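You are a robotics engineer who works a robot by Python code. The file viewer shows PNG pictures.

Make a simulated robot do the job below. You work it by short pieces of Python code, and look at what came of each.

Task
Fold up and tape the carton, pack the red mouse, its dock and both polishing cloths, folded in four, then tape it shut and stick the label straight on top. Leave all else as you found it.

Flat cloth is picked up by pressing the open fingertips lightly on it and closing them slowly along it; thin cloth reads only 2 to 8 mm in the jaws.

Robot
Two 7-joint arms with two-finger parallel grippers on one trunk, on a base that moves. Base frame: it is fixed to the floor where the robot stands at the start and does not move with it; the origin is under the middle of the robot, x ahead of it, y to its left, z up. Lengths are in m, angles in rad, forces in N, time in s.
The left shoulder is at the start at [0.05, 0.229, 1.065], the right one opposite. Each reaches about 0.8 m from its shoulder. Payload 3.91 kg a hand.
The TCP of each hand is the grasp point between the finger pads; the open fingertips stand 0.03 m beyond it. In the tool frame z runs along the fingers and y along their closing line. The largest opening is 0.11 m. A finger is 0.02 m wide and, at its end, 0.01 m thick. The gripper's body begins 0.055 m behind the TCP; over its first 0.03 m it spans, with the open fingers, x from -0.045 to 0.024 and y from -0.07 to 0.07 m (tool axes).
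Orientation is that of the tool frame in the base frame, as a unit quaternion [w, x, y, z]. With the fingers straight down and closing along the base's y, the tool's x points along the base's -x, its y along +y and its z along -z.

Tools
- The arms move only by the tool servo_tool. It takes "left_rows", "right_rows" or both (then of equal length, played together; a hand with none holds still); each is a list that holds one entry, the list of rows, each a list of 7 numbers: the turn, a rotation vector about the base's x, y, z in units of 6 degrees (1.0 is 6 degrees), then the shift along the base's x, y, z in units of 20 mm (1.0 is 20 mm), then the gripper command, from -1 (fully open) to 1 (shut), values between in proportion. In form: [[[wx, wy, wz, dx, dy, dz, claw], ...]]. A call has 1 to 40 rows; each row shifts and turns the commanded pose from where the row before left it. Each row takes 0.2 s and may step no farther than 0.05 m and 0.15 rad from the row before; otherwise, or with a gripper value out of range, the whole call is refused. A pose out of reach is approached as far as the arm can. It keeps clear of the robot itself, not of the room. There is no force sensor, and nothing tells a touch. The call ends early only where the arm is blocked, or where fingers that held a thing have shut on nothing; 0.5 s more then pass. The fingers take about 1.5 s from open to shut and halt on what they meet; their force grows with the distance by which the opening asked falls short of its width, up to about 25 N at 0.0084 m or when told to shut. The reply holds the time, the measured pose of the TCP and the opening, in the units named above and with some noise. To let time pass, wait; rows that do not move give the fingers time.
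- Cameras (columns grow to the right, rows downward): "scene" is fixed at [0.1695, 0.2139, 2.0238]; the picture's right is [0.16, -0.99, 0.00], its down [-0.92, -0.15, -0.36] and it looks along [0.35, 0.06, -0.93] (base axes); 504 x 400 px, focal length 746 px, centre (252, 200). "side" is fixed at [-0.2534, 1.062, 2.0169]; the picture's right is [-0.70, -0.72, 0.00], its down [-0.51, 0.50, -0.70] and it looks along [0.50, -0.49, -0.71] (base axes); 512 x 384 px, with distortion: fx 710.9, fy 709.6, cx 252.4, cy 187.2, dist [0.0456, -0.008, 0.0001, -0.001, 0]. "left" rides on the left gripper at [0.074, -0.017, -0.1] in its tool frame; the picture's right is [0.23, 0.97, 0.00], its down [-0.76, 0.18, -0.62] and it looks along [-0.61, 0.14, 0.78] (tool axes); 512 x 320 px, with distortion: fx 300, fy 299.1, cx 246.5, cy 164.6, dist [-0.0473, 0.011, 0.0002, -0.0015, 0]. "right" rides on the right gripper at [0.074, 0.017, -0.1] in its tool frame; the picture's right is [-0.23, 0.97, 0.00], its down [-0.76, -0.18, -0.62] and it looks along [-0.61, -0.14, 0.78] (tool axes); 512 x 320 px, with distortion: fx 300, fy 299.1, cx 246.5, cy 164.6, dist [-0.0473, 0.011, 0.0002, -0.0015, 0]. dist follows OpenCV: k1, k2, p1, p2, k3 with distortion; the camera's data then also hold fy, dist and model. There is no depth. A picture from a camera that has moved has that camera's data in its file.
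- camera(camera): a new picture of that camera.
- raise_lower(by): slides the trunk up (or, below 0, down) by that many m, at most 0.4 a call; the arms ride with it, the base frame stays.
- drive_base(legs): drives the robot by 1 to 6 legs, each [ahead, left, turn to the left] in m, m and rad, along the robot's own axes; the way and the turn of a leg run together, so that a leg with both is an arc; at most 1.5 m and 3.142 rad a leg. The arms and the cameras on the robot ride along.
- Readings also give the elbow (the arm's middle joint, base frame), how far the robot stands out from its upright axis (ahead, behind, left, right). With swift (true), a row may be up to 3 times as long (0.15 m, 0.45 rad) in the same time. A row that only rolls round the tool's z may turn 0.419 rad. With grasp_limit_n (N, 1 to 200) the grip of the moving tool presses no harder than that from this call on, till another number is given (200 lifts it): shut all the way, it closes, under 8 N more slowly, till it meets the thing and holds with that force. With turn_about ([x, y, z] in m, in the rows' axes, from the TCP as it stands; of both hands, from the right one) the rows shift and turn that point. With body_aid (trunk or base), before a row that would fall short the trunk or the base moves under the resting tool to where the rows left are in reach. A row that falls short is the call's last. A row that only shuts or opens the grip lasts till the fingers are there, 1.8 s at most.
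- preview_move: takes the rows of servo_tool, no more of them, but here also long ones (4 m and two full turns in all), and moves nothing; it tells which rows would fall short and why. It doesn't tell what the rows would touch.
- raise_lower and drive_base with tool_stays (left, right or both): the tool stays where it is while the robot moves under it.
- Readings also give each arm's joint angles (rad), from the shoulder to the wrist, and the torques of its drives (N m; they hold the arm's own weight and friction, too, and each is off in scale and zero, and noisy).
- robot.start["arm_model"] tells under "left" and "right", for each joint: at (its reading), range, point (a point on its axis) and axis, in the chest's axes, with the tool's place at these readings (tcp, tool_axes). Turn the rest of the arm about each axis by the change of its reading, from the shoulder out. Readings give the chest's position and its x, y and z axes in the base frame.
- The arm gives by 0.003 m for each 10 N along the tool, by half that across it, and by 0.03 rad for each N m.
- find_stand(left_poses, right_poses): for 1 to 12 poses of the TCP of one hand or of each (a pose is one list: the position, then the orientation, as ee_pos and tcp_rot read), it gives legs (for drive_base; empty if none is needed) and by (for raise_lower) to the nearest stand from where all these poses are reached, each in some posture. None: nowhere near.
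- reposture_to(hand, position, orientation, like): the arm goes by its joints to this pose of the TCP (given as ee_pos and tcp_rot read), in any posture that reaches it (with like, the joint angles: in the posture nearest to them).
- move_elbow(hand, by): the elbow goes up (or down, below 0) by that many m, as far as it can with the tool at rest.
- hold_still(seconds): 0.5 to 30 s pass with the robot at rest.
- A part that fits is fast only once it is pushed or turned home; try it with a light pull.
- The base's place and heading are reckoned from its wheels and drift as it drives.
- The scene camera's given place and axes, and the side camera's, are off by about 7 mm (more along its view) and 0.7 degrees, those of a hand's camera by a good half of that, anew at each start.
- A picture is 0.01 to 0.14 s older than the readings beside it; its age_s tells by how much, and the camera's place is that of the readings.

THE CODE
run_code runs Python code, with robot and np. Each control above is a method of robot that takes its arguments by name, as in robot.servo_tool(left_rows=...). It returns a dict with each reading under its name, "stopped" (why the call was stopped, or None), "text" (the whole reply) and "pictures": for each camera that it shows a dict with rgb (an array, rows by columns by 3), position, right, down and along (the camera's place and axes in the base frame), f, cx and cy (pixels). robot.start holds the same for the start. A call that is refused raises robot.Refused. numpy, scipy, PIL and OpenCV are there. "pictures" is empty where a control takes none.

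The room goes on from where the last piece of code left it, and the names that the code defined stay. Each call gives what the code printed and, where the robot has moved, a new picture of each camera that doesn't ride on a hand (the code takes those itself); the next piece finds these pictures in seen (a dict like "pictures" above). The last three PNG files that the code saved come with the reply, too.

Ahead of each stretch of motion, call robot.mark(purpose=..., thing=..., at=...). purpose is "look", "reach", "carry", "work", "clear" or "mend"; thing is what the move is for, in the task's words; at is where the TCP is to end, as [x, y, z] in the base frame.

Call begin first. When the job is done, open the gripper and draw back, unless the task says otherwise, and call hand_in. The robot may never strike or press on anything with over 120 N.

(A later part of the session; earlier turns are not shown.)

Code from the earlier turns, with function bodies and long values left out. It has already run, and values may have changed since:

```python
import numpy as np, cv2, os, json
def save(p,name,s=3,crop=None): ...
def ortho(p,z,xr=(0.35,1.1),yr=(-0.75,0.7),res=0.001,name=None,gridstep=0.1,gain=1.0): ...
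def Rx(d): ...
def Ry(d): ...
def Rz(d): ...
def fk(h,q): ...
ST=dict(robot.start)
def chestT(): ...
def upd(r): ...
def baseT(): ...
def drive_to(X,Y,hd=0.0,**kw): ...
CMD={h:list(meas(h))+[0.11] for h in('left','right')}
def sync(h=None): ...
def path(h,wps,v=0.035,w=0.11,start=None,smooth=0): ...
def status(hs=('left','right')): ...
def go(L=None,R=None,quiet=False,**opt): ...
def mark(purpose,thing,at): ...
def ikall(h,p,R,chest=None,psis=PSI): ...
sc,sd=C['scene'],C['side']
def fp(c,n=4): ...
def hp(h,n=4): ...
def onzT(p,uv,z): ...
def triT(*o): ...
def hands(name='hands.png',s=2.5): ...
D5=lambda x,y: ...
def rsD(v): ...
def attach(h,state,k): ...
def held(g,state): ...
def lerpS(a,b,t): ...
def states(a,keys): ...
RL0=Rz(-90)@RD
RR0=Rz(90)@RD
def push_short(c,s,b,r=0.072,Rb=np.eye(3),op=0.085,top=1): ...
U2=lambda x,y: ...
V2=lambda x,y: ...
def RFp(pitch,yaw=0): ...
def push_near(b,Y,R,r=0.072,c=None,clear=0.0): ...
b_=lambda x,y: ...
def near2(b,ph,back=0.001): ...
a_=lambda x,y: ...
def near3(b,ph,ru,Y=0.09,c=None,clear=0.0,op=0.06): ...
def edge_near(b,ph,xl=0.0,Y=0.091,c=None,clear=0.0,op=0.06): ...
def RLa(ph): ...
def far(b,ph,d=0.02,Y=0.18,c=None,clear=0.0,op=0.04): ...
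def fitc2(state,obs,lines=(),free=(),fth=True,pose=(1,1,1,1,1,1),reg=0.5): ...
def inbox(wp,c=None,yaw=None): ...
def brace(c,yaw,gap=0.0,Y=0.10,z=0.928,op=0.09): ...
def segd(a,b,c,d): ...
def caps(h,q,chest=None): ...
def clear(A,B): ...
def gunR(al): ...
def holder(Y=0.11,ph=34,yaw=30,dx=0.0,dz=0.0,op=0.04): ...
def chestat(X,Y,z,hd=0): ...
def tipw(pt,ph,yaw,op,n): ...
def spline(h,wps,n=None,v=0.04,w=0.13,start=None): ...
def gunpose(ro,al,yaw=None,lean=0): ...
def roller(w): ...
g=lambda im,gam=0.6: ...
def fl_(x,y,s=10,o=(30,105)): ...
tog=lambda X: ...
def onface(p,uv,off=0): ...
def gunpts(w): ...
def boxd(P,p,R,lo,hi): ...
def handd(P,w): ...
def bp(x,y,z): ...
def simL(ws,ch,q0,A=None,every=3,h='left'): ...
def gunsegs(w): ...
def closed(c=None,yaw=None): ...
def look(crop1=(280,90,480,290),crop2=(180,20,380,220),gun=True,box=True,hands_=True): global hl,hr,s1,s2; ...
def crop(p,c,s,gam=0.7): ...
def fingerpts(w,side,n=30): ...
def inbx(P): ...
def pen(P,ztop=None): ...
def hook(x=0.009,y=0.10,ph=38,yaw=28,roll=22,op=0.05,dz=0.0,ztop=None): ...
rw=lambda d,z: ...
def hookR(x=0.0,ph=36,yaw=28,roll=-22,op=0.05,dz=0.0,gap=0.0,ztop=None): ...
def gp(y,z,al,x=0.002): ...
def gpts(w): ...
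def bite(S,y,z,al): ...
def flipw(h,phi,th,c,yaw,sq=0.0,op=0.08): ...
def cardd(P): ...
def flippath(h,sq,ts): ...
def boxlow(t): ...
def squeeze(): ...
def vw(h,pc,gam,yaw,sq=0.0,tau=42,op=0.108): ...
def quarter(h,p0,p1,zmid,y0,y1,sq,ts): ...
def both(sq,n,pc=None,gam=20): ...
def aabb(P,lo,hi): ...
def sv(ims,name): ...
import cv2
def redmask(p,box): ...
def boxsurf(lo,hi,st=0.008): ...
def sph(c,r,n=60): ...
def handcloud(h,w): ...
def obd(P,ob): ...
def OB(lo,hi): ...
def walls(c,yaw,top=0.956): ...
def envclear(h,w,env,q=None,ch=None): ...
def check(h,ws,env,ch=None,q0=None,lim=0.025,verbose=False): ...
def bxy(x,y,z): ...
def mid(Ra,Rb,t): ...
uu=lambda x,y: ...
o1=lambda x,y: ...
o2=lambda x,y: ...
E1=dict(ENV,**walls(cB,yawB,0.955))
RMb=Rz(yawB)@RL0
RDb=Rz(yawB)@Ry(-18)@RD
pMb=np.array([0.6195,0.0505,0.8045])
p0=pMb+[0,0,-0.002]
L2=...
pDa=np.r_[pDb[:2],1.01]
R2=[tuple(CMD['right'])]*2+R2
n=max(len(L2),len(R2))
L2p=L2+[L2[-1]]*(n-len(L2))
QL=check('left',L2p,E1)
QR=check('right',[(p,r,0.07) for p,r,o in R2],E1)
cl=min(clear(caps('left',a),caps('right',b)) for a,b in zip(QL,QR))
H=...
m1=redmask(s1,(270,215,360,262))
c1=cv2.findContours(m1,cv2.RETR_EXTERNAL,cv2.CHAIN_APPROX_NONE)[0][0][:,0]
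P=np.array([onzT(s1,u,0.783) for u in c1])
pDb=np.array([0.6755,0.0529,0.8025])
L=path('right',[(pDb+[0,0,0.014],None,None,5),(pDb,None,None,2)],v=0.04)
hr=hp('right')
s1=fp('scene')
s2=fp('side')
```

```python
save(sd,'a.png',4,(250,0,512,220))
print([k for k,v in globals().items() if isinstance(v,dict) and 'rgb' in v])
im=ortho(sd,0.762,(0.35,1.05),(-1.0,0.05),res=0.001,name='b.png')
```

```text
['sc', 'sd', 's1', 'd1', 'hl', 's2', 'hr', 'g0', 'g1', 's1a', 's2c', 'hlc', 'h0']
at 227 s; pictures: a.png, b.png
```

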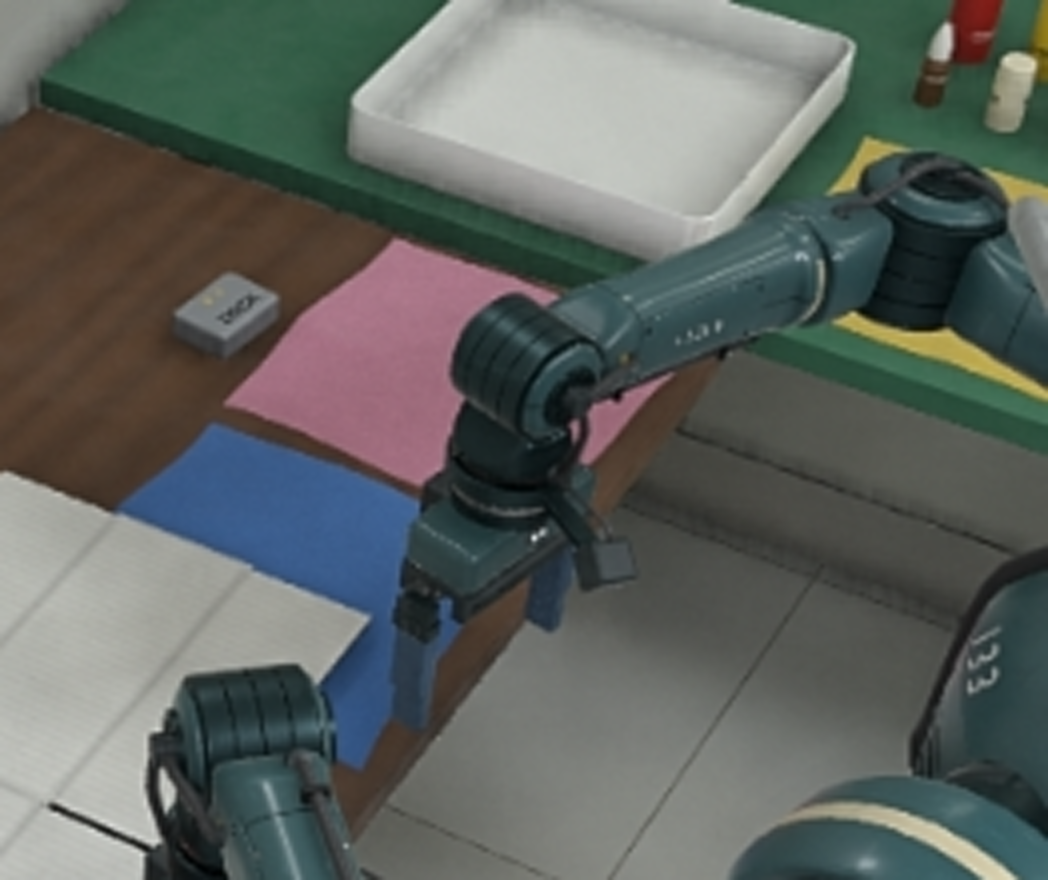

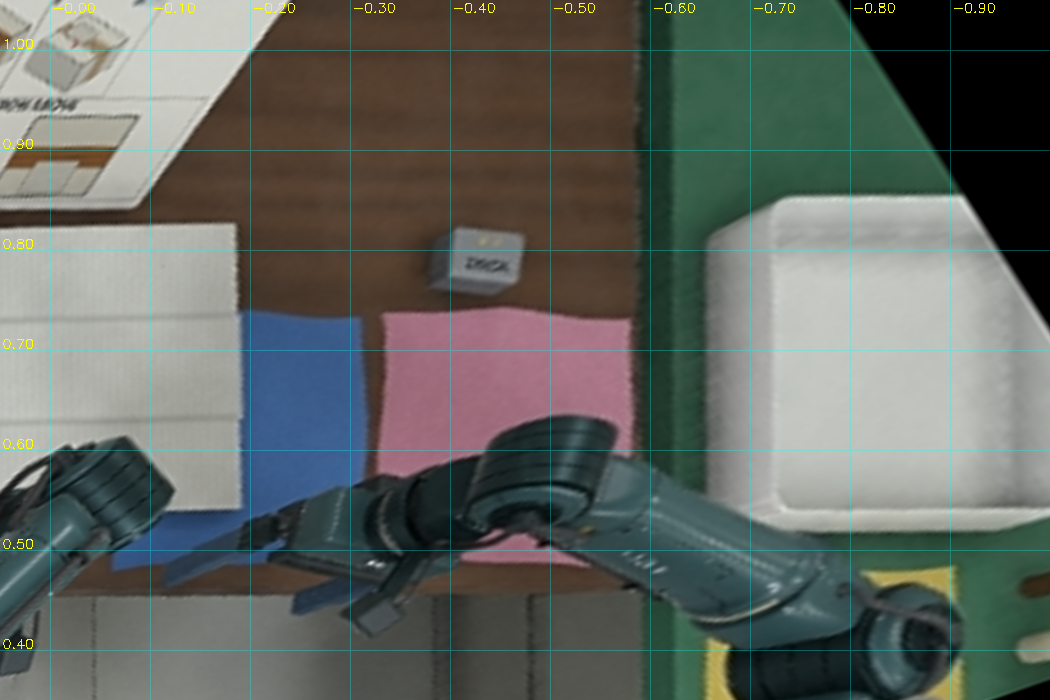

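```python
BX,BY,BH=0.20,-0.27,-10
for zc in(1.17,1.21):
    ch=chestat(BX,BY,zc,BH); print('chest',zc)
    for nm,h,p,R in[('pink far','left',[0.725,-0.365,0.79],RL0),('pink far','right',[0.725,-0.55,0.79],RR0),('pink near','left',[0.47,-0.365,0.79],Ry(-35)@RL0),('pink near','right',[0.47,-0.55,0.79],Ry(-35)@RR0),
       ('blue far','left',[0.725,-0.115,0.79],Rx(18)@RL0),('blue far','right',[0.725,-0.275,0.79],Rx(18)@RR0),('blue near','left',[0.47,-0.115,0.79],Ry(-35)@Rx(18)@RL0),('blue near','right',[0.47,-0.275,0.79],Ry(-35)@Rx(18)@RR0)]:
        print(nm); o=ikall(h,p,R,ch,np.radians([60,90,110])); 
        for r in o[o[:,1]==0] if len(o) else []: print('   ',h,r[0].round(),np.round(r[2:9],2),'m %.2f'%r[9],np.round(r[10:],2))
print(Rx(18)@RL0)
```

```text
chest 1.17
pink far
    left 60.0 [ 1.   -0.03 -1.13  0.88  0.85 -1.52 -0.6 ] m 0.37 [ 0.54 -0.13  1.01]
    left 90.0 [ 1.21  0.01 -1.6   0.88  1.31 -1.32 -0.49] m 0.42 [ 0.57 -0.12  1.06]
    left 110.0 [ 1.35 -0.01 -1.92  0.88  1.62 -1.17 -0.47] m 0.39 [ 0.58 -0.13  1.1 ]
pink far
    right 60.0 [ 0.96  0.35 -1.02  1.02  0.93 -1.52 -1.22] m 0.49 [ 0.44 -0.64  1.01]
    right 90.0 [ 1.22  0.42 -1.58  1.02  1.37 -1.28 -1.11] m 0.73 [ 0.46 -0.66  1.07]
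    right 110.0 [ 1.4   0.39 -1.95  1.02  1.67 -1.11 -1.1 ] m 0.61 [ 0.48 -0.65  1.11]
pink near
    left 60.0 [ 0.59  0.07 -1.64  1.89 -0.01 -1.92  0.21] m 0.09 [ 0.46 -0.08  0.91]
    left 90.0 [ 1.   -0.03 -1.97  1.89  0.43 -1.83  0.65] m 0.18 [ 0.54 -0.13  1.  ]
    left 110.0 [ 1.24 -0.16 -2.16  1.89  0.68 -1.68  0.9 ] m 0.24 [ 0.56 -0.17  1.06]
pink near
    right 60.0 [-0.32  0.91 -0.49  2.34  0.11 -1.07 -0.77] m 0.17 [ 0.12 -0.73  0.98]
    right 90.0 [ 0.48  1.2  -1.42  2.34  0.02 -1.04 -0.21] m 0.17 [ 0.22 -0.79  1.06]
    right 110.0 [ 1.24  1.11 -2.28  2.34 -0.05 -1.04  0.17] m 0.17 [ 0.3  -0.79  1.11]
blue far
    left 60.0 [ 0.79  0.5  -0.98  1.39  0.68 -1.81 -0.74] m 0.20 [0.52 0.04 0.98]
    left 90.0 [ 1.16  0.59 -1.58  1.39  1.11 -1.55 -0.53] m 0.46 [0.56 0.06 1.06]
    left 110.0 [ 1.42  0.55 -1.99  1.39  1.37 -1.33 -0.45] m 0.57 [0.58 0.04 1.12]
blue far
    right 60.0 [ 1.   -0.11 -1.14  0.79  1.1  -1.3  -0.98] m 0.29 [ 0.48 -0.5   1.01]
    right 90.0 [ 1.19 -0.07 -1.61  0.79  1.57 -1.1  -0.93] m 0.33 [ 0.5  -0.51  1.06]
    right 110.0 [ 1.32 -0.1  -1.92  0.79  1.9  -0.97 -0.96] m 0.30 [ 0.51 -0.51  1.09]
blue near
    left 60.0 [ 0.29  0.74 -1.47  2.35 -0.23 -2.    0.06] m 0.01 [0.39 0.13 0.94]
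    left 90.0 [ 0.9   0.64 -2.08  2.35  0.19 -2.01  0.6 ] m -0.00 [0.51 0.08 1.  ]
    left 110.0 [ 1.19  0.44 -2.38  2.35  0.44 -1.9   0.94] m 0.10 [0.57 0.02 1.05]
blue near
    right 60.0 [ 0.51  0.41 -1.58  2.14 -0.06 -1.32 -0.15] m 0.37 [ 0.33 -0.63  0.91]
    right 90.0 [ 0.98  0.3  -2.02  2.14  0.07 -1.32  0.33] m 0.37 [ 0.44 -0.62  0.99]
    right 110.0 [ 1.24  0.14 -2.25  2.14  0.14 -1.29  0.65] m 0.32 [ 0.49 -0.58  1.06]
chest 1.21
pink far
    left 60.0 [ 0.97 -0.08 -1.15  0.74  0.84 -1.41 -0.65] m 0.32 [ 0.54 -0.14  1.04]
    left 90.0 [ 1.15 -0.05 -1.63  0.74  1.3  -1.24 -0.55] m 0.36 [ 0.56 -0.14  1.08]
    left 110.0 [ 1.27 -0.07 -1.95  0.74  1.62 -1.11 -0.54] m 0.33 [ 0.57 -0.14  1.11]
pink far
    right 60.0 [ 0.93  0.31 -1.03  0.9   0.91 -1.42 -1.27] m 0.59 [ 0.44 -0.62  1.04]
    right 90.0 [ 1.16  0.37 -1.58  0.9   1.35 -1.21 -1.17] m 0.77 [ 0.46 -0.64  1.09]
    right 110.0 [ 1.31  0.34 -1.95  0.9   1.66 -1.06 -1.16] m 0.61 [ 0.48 -0.64  1.13]
pink near
    left 60.0 [ 0.55  0.08 -1.67  1.78 -0.05 -1.81  0.24] m 0.20 [ 0.45 -0.08  0.94]
    left 90.0 [ 0.94 -0.03 -2.02  1.78  0.36 -1.74  0.65] m 0.26 [ 0.52 -0.12  1.02]
    left 110.0 [ 1.16 -0.17 -2.22  1.78  0.6  -1.61  0.9 ] m 0.23 [ 0.55 -0.17  1.08]
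pink near
    right 60.0 [-0.31  0.87 -0.56  2.22  0.04 -0.97 -0.74] m 0.30 [ 0.12 -0.72  1.01]
    right 90.0 [ 0.42  1.14 -1.44  2.22 -0.07 -0.97 -0.17] m 0.30 [ 0.22 -0.78  1.08]
    right 110.0 [ 1.08  1.06 -2.2   2.22 -0.13 -1.01  0.21] m 0.30 [ 0.3  -0.79  1.12]
blue far
    left 60.0 [ 0.76  0.46 -1.    1.29  0.64 -1.71 -0.76] m 0.29 [0.51 0.03 1.01]
    left 90.0 [ 1.09  0.55 -1.59  1.29  1.06 -1.47 -0.55] m 0.53 [0.55 0.05 1.08]
    left 110.0 [ 1.33  0.5  -1.99  1.29  1.33 -1.27 -0.47] m 0.58 [0.58 0.03 1.13]
blue far
    right 60.0 [ 0.98 -0.17 -1.16  0.62  1.11 -1.2  -1.08] m 0.23 [ 0.47 -0.48  1.05]
    right 90.0 [ 1.13 -0.15 -1.64  0.62  1.6  -1.04 -1.04] m 0.26 [ 0.49 -0.49  1.08]
    right 110.0 [ 1.23 -0.17 -1.96  0.62  1.94 -0.94 -1.07] m 0.23 [ 0.5  -0.48  1.1 ]
blue near
    left 60.0 [ 0.24  0.73 -1.46  2.22 -0.27 -1.88  0.09] m 0.13 [0.38 0.12 0.97]
    left 90.0 [ 0.82  0.63 -2.08  2.22  0.12 -1.92  0.59] m 0.09 [0.5  0.08 1.03]
    left 110.0 [ 1.1   0.44 -2.39  2.22  0.37 -1.84  0.92] m 0.17 [0.55 0.02 1.07]
blue near
    right 60.0 [ 0.46  0.41 -1.6   2.02 -0.12 -1.21 -0.13] m 0.49 [ 0.32 -0.63  0.95]
    right 90.0 [ 0.91  0.3  -2.05  2.02 -0.01 -1.24  0.35] m 0.49 [ 0.43 -0.62  1.02]
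    right 110.0 [ 1.15  0.13 -2.3   2.02  0.06 -1.23  0.66] m 0.27 [ 0.48 -0.58  1.07]
[[-0.      1.      0.    ]
 [ 0.9511  0.      0.309 ]
 [ 0.309   0.     -0.9511]]
at 227 s; pictures: none, as the robot has not moved
```

```python
BX,BY,BH=0.185,-0.27,-10
def predrive(p,R):
    b,h=baseT(); d=Rz(np.degrees(h)-BH); q=np.array([b[0],b[1],0])+d@(np.array(p)-[BX,BY,0]); return q,d@R
tl=predrive([0.69,-0.355,1.03],RL0); tr=predrive([0.69,-0.555,1.03],RR0); print(tl[0],tr[0])
R=[(pDb,RDb,0.084),(pDb,RDb,0.084)]
R+=path('right',[(pDb+[0,0,0.02],None,None,1),(pDb+[-0.002,0.002,0.15],None,None,3)],start=R[-1])
R2=spline('right',[([0.672,0.03,1.015],None,None),([0.67,-0.08,1.035],mid(RDb,tr[1],0.45),0.06),(tr[0],tr[1],0.05)],v=0.043,w=0.14,start=R[-1])
R+=R2
L=[tuple(CMD['left'])]*8; L+=spline('left',[([0.60,0.16,1.035],None,None),(tl[0],tl[1],0.05)],n=len(R)-8)
QL=check('left',L,E1); QR=check('right',R,E1)
cl=min(clear(caps('left',a),caps('right',b)) for a,b in zip(QL,QR)); print(cl,len(L),len(R))
if cl[0]>0.03:
    mark('clear','dock',tr[0])
    go(L,R); H=hands('b.png',2)
```

```text
[0.6396 0.0149 1.03  ] [ 0.6755 -0.1819  1.03  ]
left 22 rows; margin 0.19 err 0.0000 end q [ 1.23  0.11 -1.19  1.26  1.13 -1.77 -0.36] elb [0.47 0.26 1.17] {}
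right 22 rows; margin 0.27 err 0.0001 end q [ 1.48  0.6  -1.57  1.36  1.51 -1.5  -0.98] elb [ 0.45 -0.38  1.24] {'table': (0.0109, 'fing', 1), 'near': (0.0115, 'cam', 3), 'far': (0.0143, 'motor', 0), 'rgt': (0.0108, 'body', 2)}
(np.float64(0.1), 'motor', 'motor') 22 22
t 232.6 chest z 1.2653
left p [0.6399 0.0147 1.0322] err mm [ 0.3 -0.2  2.2] deg 0.2 w 0.0493 q [1.222, 0.112, -1.171, 1.265, 1.121, -1.782, -0.361] elb [0.47 0.26 1.17]
right p [ 0.675  -0.182   1.0305] err mm [-0.6 -0.1  0.5] deg 0.2 w 0.0493 q [1.492, 0.604, -1.59, 1.365, 1.522, -1.497, -0.979] elb [ 0.45 -0.38  1.24]
at 233 s; pictures: scene, side, b.png
```

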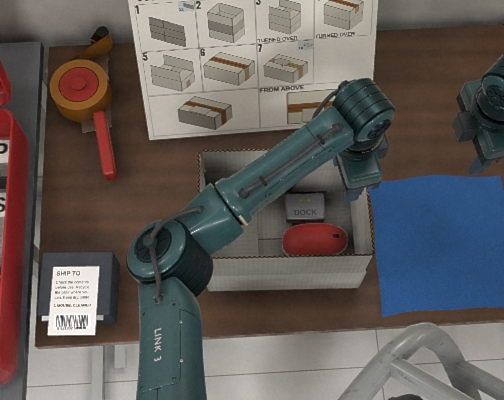

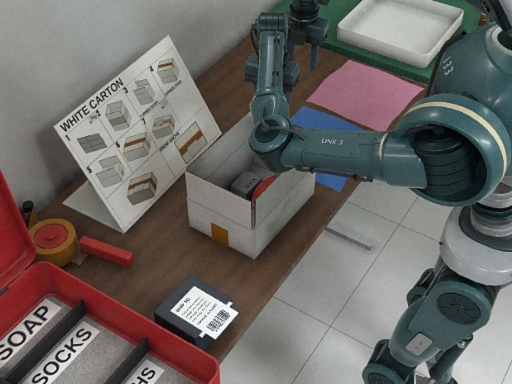

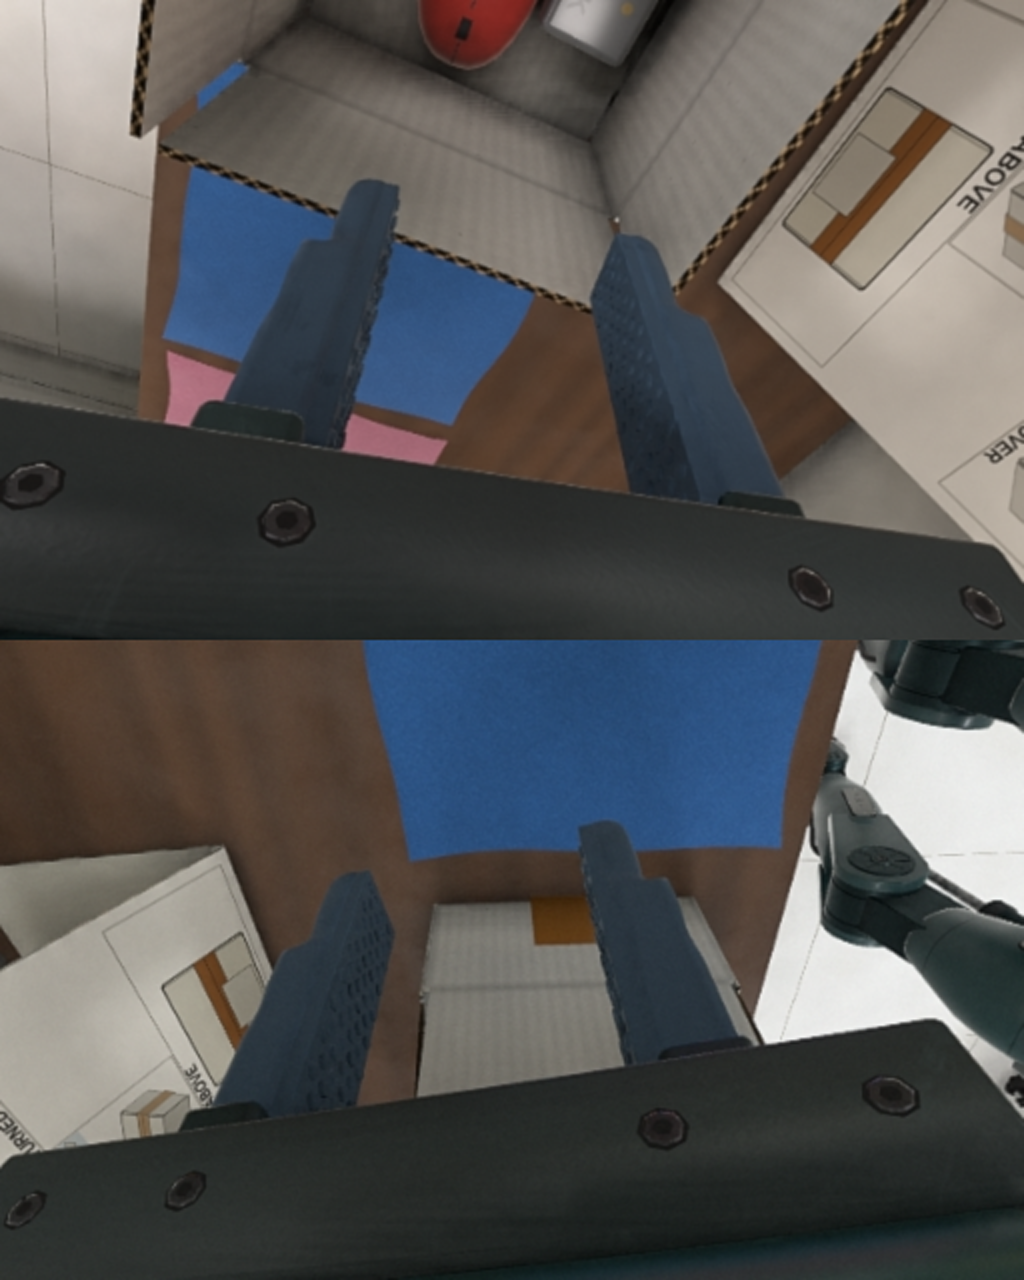

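```python
s1p=fp('scene'); s2p=fp('side'); Hp=H
mark('reach','pink polishing cloth',[0.69,-0.355,0.94])
r=drive_to(BX,BY,np.radians(BH)); print(r['stopped'],baseT())
sync(); status()
if not r['stopped']:
    upd(robot.raise_lower(by=-0.085)); sync(); status(); print(chestT()[0])
H=hands('b.png',2); s1=fp('scene'); s2=fp('side')
```

```text
None (array([ 0.1829, -0.2514]), np.float64(-0.16480283336930535))
left p [ 0.6898 -0.339   1.0321] err mm [0. 0. 0.] deg 0.0 w 0.0493 q [1.222, 0.113, -1.171, 1.265, 1.121, -1.782, -0.361] elb [ 0.57 -0.07  1.17]
right p [ 0.6909 -0.5389  1.0309] err mm [0. 0. 0.] deg 0.0 w 0.0493 q [1.492, 0.602, -1.59, 1.365, 1.522, -1.497, -0.977] elb [ 0.43 -0.69  1.24]
left p [ 0.6898 -0.3401  0.9481] err mm [0. 0. 0.] deg 0.0 w 0.0493 q [1.22, 0.112, -1.166, 1.267, 1.119, -1.785, -0.361] elb [ 0.57 -0.07  1.08]
right p [ 0.6906 -0.5399  0.9467] err mm [0. 0. 0.] deg 0.0 w 0.0493 q [1.494, 0.604, -1.588, 1.365, 1.522, -1.499, -0.977] elb [ 0.43 -0.69  1.16]
[ 0.1859 -0.2553  1.1804]
at 237 s; pictures: scene, side, b.png
```

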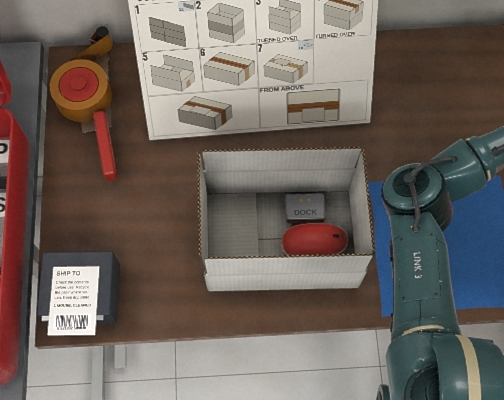

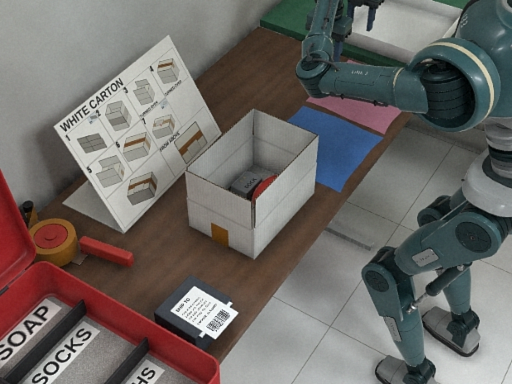

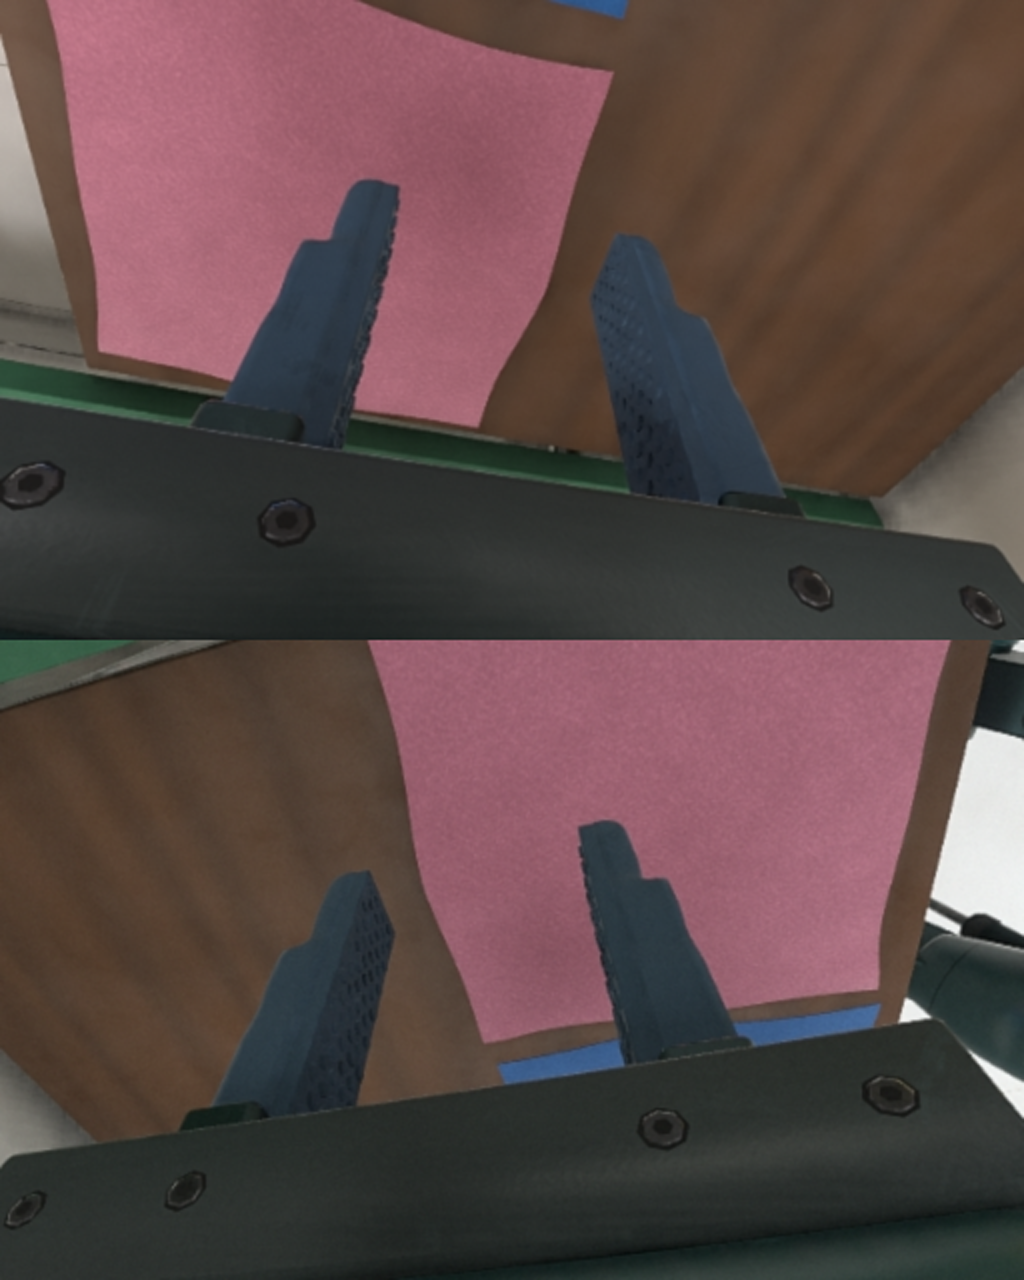

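```python
hl,hr=H['left'],H['right']
ur=lambda x,y:uu(x,y-640)
print('FL',triT((hl,uu(613,71)),(hr,ur(484,1043))),onzT(hl,uu(613,71),0.761),onzT(hr,ur(484,1043),0.761))
print('blue FR',triT((hl,uu(626,18)),(hr,ur(498,1064))), 'before',onzT(Hp['left'],uu(453,425),0.761),onzT(s2p,(0,0),0.76)[:0])
print('FR',onzT(hl,uu(481,428),0.761),'NR',onzT(hl,uu(98,351),0.761),'NL',onzT(hr,ur(878,989),0.761))
print('table corner',onzT(hl,uu(88,367),0.76))
a=ortho(hl,0.761,(0.42,0.82),(-0.66,-0.24),res=0.0005,gridstep=0.05); b=ortho(hr,0.761,(0.42,0.82),(-0.66,-0.24),res=0.0005,gridstep=0.05)
sv([a,b],'a.png')
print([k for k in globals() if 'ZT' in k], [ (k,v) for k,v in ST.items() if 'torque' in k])
```

```text
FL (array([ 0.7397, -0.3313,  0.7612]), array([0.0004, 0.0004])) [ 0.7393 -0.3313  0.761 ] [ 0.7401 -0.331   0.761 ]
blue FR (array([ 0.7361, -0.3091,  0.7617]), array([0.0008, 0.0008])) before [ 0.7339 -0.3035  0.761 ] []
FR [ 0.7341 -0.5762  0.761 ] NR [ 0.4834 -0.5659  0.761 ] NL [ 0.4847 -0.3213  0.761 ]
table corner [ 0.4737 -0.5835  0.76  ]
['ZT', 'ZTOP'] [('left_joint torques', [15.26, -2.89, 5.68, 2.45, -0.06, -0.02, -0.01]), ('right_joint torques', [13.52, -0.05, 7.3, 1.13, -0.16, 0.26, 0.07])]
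at 237 s; pictures: a.png
```

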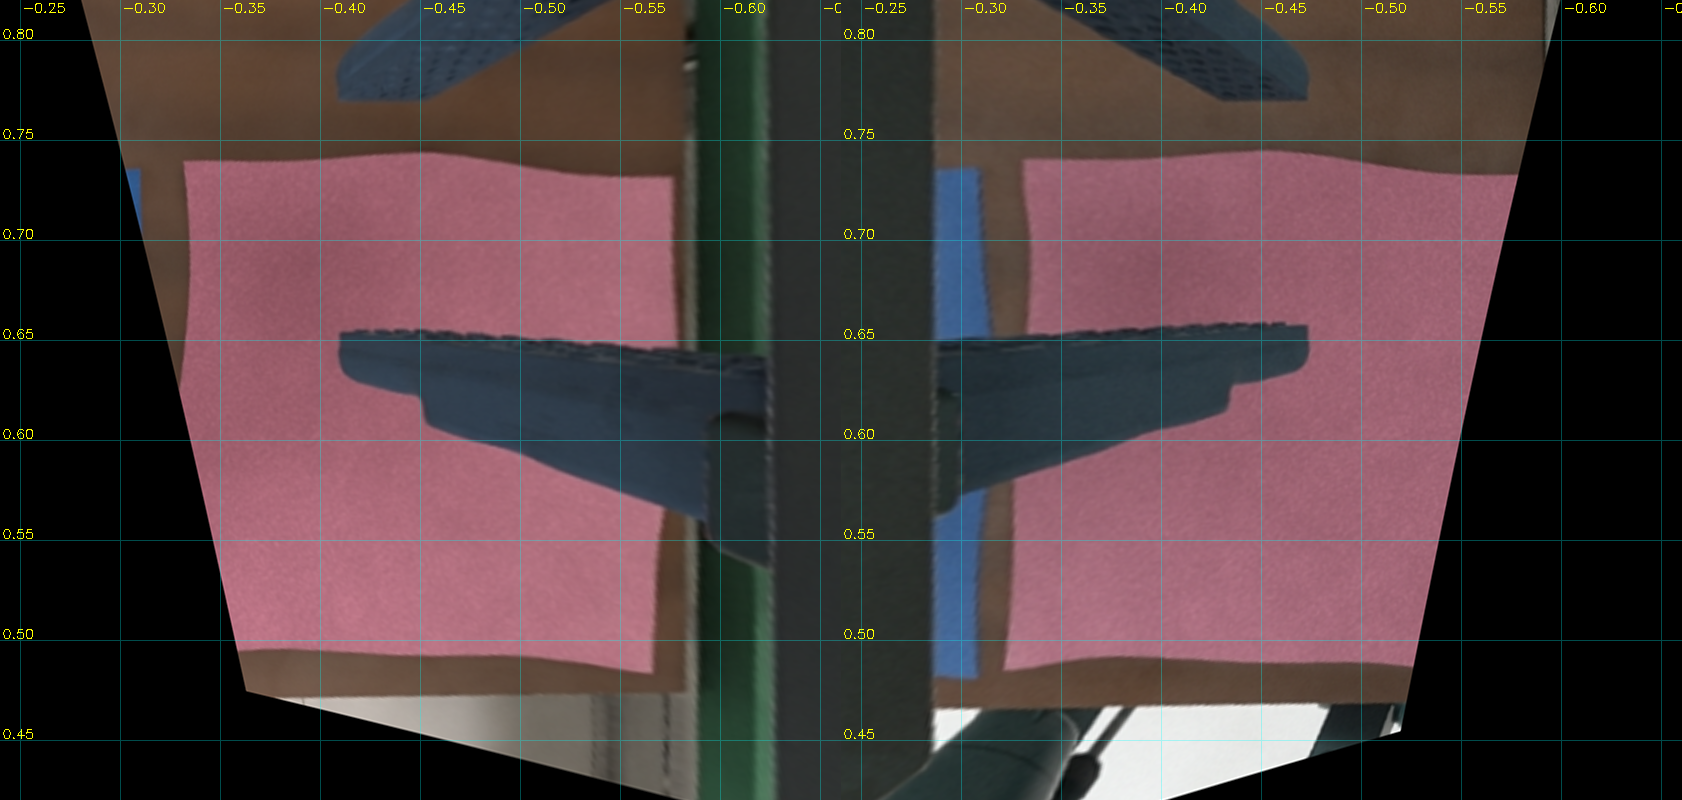

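```python
OP=0.036
gl=np.array([0.740-0.008-OP/2,-0.357,0.792]); gr=np.array([0.733-0.008-OP/2,-0.550,0.792])
RCl=Rz(-1)@RL0; RCr=Rz(0)@RR0
L=path('left',[(gl+[0,0,0.03],RCl,OP,4),(gl+[0,0,0.008],None,None,1),(gl,None,None,2)])
R=path('right',[(gr+[0,0,0.03],RCr,OP,4),(gr+[0,0,0.008],None,None,1),(gr,None,None,2)])
QL=check('left',L,E1); QR=check('right',R,E1)
print(min(clear(caps('left',a),caps('right',b)) for a,b in zip(QL,QR)))
mark('reach','pink polishing cloth',gl)
go(L,R,grasp_limit_n=200)
T0={h:np.array(ST[h+'_joint torques']) for h in('left','right')}; print(T0)
H=hands('b.png',2)
```

```text
left 7 rows; margin 0.29 err 0.0000 end q [ 1.07 -0.06 -1.28  0.78  1.   -1.42 -0.61] elb [ 0.54 -0.12  1.04] {'table': (0.002, 'fing', 6)}
right 7 rows; margin 0.56 err 0.0000 end q [ 1.24  0.46 -1.66  1.03  1.43 -1.22 -1.13] elb [ 0.44 -0.65  1.09] {'table': (0.002, 'fing', 6)}
(np.float64(0.093), 'motor', 'motor')
t 238.8 chest z 1.1802
left p [ 0.7136 -0.3564  0.7913] err mm [-0.4  0.6 -0.7] deg 0.1 w 0.0362 q [1.059, -0.063, -1.267, 0.782, 0.983, -1.431, -0.613] elb [ 0.54 -0.12  1.03]
right p [ 0.7073 -0.5498  0.793 ] err mm [0.3 0.2 1. ] deg 0.3 w 0.0362 q [1.244, 0.459, -1.658, 1.035, 1.426, -1.222, -1.126] elb [ 0.44 -0.65  1.09]
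{'left': array([15.64, -3.19,  4.42,  3.43, -0.03, -0.07, -0.01]), 'right': array([12.39,  0.16,  5.5 ,  1.46, -0.1 ,  0.39,  0.01])}
at 239 s; pictures: scene, side, b.png
```

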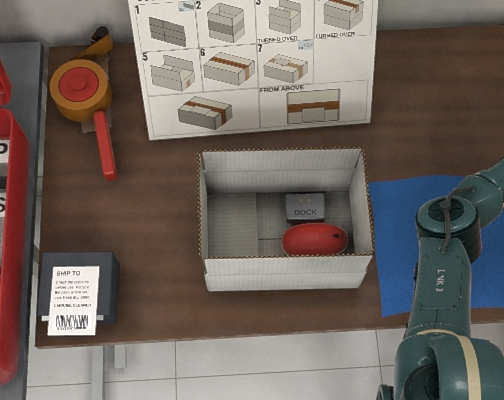

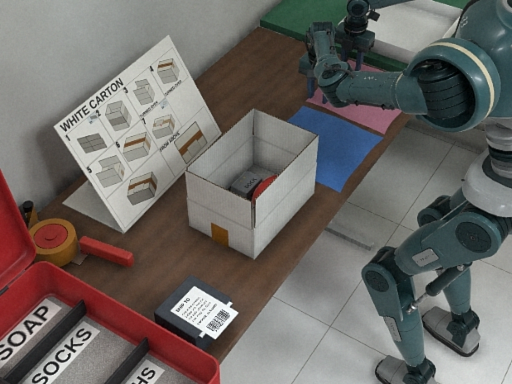

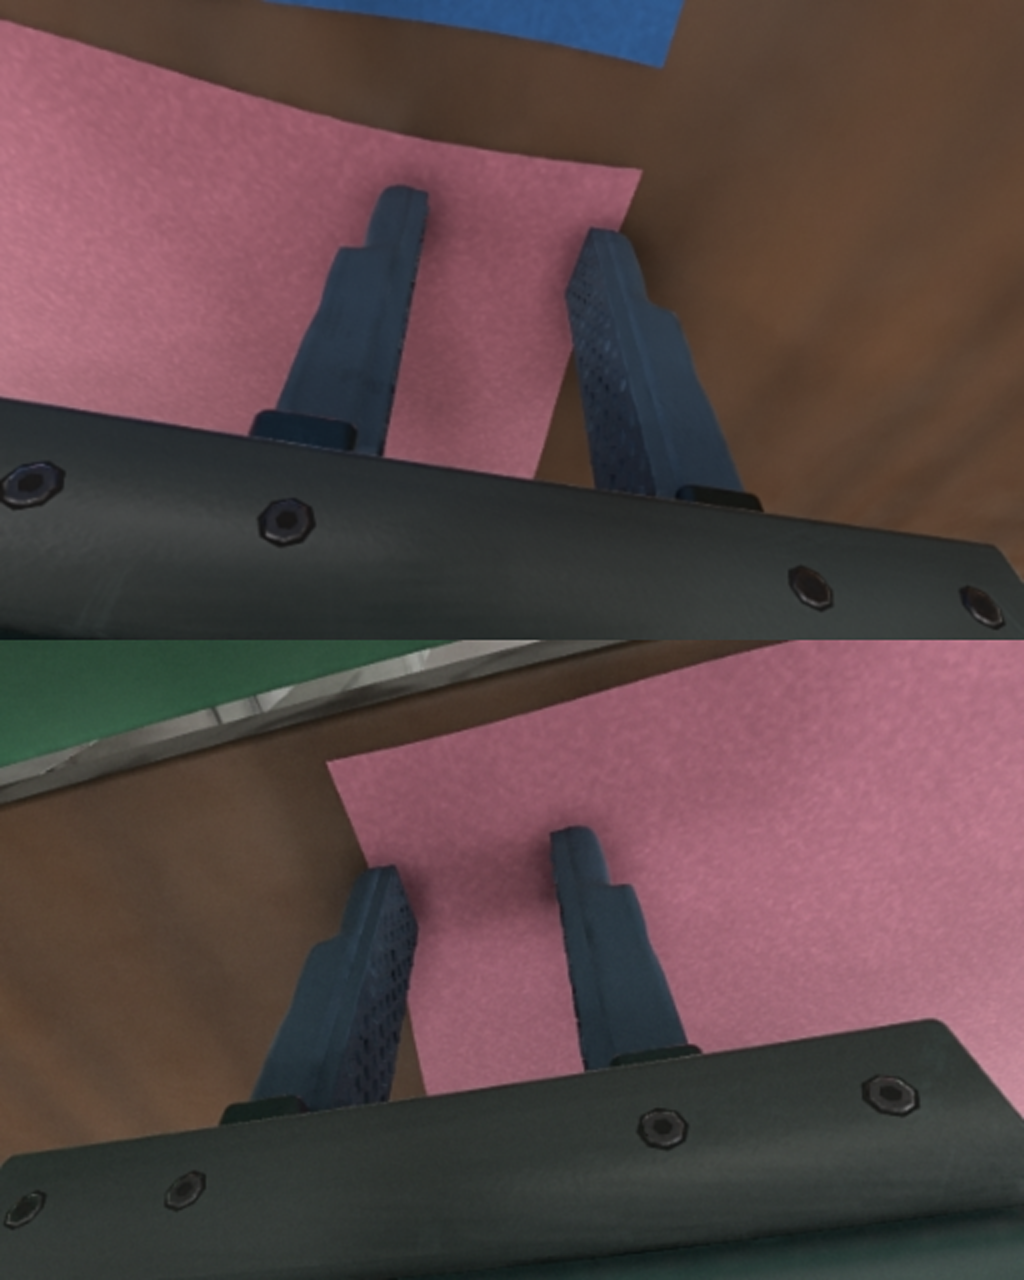

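```python
print('FL',triT((hl,uu(613,71)),(H['left'],uu(642,169))),onzT(H['left'],uu(642,169),0.761),'FR',onzT(H['right'],ur(327,762),0.761))
mark('work','pink polishing cloth',gl+[0,0,-0.0035])
go([(gl+[0,0,-0.003],RCl,OP)],[(gr+[0,0,-0.004],RCr,OP)])
def dforce(h,T0):
    cp,cR=chestT(); pp,RR,pts,axs=fk(h,np.array(ST[h+'_joint angles']))
    J=np.cross(axs,pp+0.03*RR[:,2]-pts); d=np.array(ST[h+'_joint torques'])-T0
    W=np.array([0.5,0.5,0.7,0.7,1.5,1.5,1.5]); f=np.linalg.lstsq(J*W[:,None],d*W,rcond=None)[0]
    return np.round(cR@f,1),np.round(d,2)
for h in T0: print(h,dforce(h,T0[h]))
```

```text
FL (array([ 0.7391, -0.331 ,  0.7621]), array([0.0001, 0.0001])) [ 0.7395 -0.3314  0.761 ] FR [ 0.7331 -0.586   0.761 ]
t 239.3 chest z 1.1803
left p [ 0.7135 -0.3564  0.7909] err mm [-0.5  0.6  1.9] deg 0.1 w 0.0362 q [1.058, -0.065, -1.267, 0.778, 0.979, -1.426, -0.613] elb [ 0.54 -0.12  1.03]
right p [ 0.7077 -0.5498  0.7929] err mm [0.7 0.2 4.9] deg 0.5 w 0.0364 q [1.243, 0.456, -1.655, 1.028, 1.426, -1.218, -1.129] elb [ 0.44 -0.65  1.09]
left (array([-0.6, -0.4, -4.1]), array([-2.24, -0.67, -0.6 , -0.87,  0.05, -0.07, -0.02]))
right (array([ 1.9,  0.9, -7.5]), array([-3.15, -1.46, -1.23, -0.67,  0.  ,  0.32, -0.02]))
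at 239 s; pictures: scene, side
```

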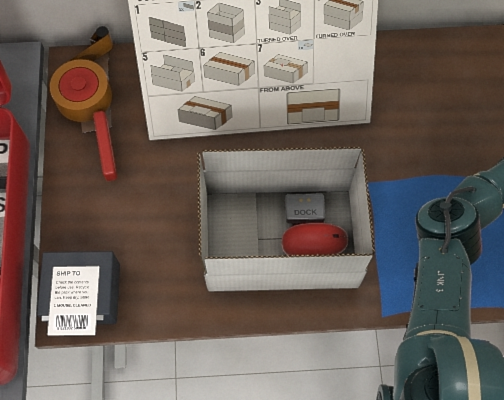

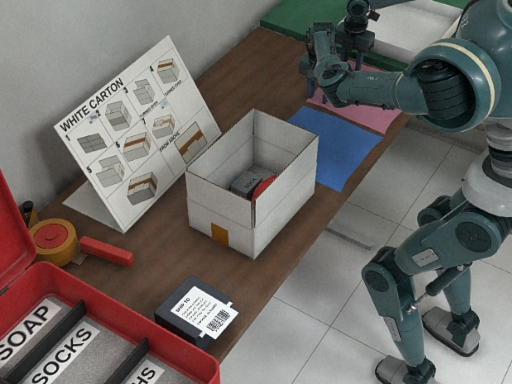

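```python
def pinch(p,R,op,dirv,n=7,lag=0):
    """close from op to 0; the TCP shifts along dirv so that the finger on that side stands"""
    out=[]
    for i in range(1,n+1):
        o=op*(1-i/n); t=min(1,max(0,(i-lag)/n))
        out.append((np.array(p)+np.array(dirv)*(op/2-0.002)*t,R,o))
    return out+[(np.array(p)+np.array(dirv)*(op/2-0.002),R,0.0)]
L=pinch(gl+[0,0,-0.003],RCl,OP,[-1,0,0]); R=pinch(gr+[0,0,-0.0015],RCr,OP,[-1,0,0])
mark('work','pink polishing cloth',L[-1][0])
go(L,R)
H=hands('b.png',2)
```

```text
t 241.1 chest z 1.18
left p [ 0.6994 -0.3577  0.7907] err mm [ 1.4 -0.7  1.7] deg 0.4 w 0.0016 q [1.033, -0.028, -1.272, 0.887, 0.967, -1.449, -0.557] elb [ 0.53 -0.11  1.03]
right p [ 0.6938 -0.5483  0.793 ] err mm [2.8 1.7 2.5] deg 0.5 w 0.0074 q [1.241, 0.506, -1.658, 1.126, 1.407, -1.218, -1.084] elb [ 0.44 -0.66  1.09]
at 241 s; pictures: scene, side, b.png
```

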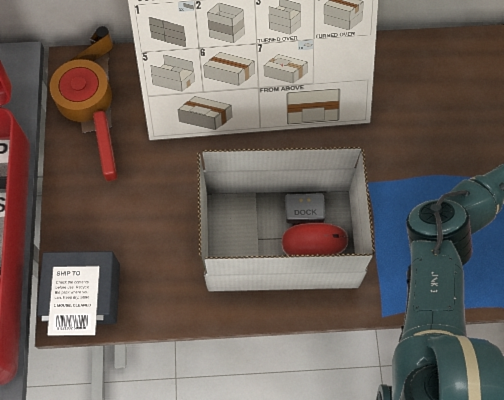

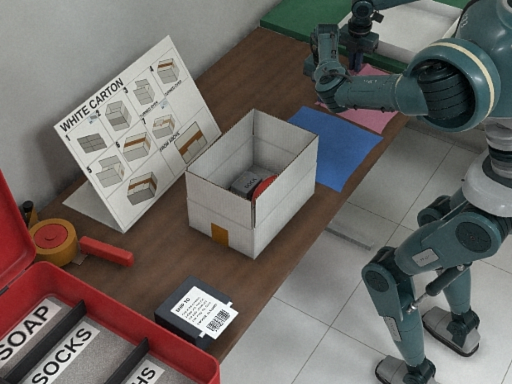

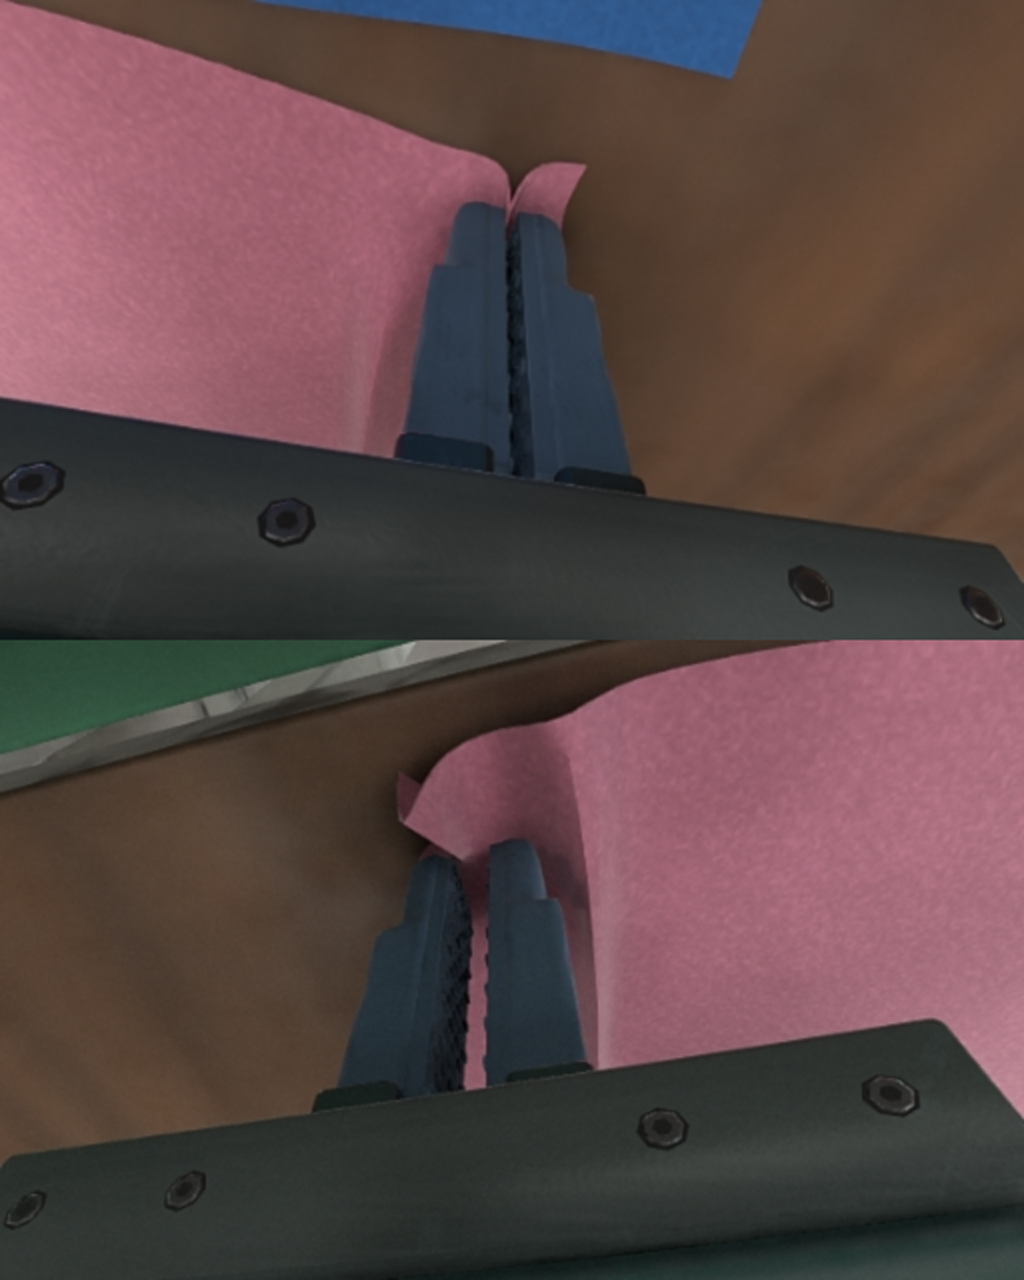

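```python
def tipp(tip,R,o=0.0): return (np.array(tip,float)-0.03*R[:,2],R,o)
tl0=CMD['left'][0]+[0,0,-0.03]; tr0=CMD['right'][0]+[0,0,-0.03]
prof=[(0.0,0.008,0,0.0),(-0.018,0.022,2,0.1),(-0.038,0.040,5,0.2),(-0.058,0.057,9,0.33),(-0.078,0.068,13,0.45),(-0.095,0.070,17,0.55)]
L=[tipp([tl0[0]+dx,tl0[1]+0.010*f,0.761+h],Ry(-a)@RCl) for dx,h,a,f in prof]
R=[tipp([tr0[0]+dx,tr0[1]+0.012*f,0.763+h],Ry(-a)@RCr) for dx,h,a,f in prof]
check('left',L,E1); check('right',R,E1)
mark('work','pink polishing cloth',[0.51,-0.347,0.80])
go(L,R)
H=hands('b.png',2); s2=fp('side'); save(s2,'a.png',5,(280,20,440,160))
```

```text
left 6 rows; margin 0.30 err 0.0001 end q [ 0.99  0.16 -1.4   1.69  0.71 -1.7  -0.01] elb [ 0.54 -0.05  1.01] {'table': (0.009, 'fing', 0), 'near': (0.0093, 'upper', 5), 'rgt': (0.009, 'upper', 5)}
right 6 rows; margin 0.52 err 0.0001 end q [ 1.3   0.96 -1.7   1.99  1.02 -1.14 -0.57] elb [ 0.34 -0.76  1.13] {'table': (0.011, 'fing', 0)}
t 242.8 chest z 1.1809
left p [ 0.5946 -0.3508  0.859 ] err mm [ 0.4  0.7 -0.7] deg 0.1 w 0.0016 q [1.005, 0.164, -1.415, 1.696, 0.723, -1.691, 0.003] elb [ 0.54 -0.05  1.02]
right p [ 0.5879 -0.5434  0.8606] err mm [ 0.7 -0.  -1.1] deg 0.4 w 0.0018 q [1.271, 0.962, -1.679, 1.99, 1.0, -1.147, -0.576] elb [ 0.34 -0.76  1.12]
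at 243 s; pictures: scene, side, b.png, a.png
```

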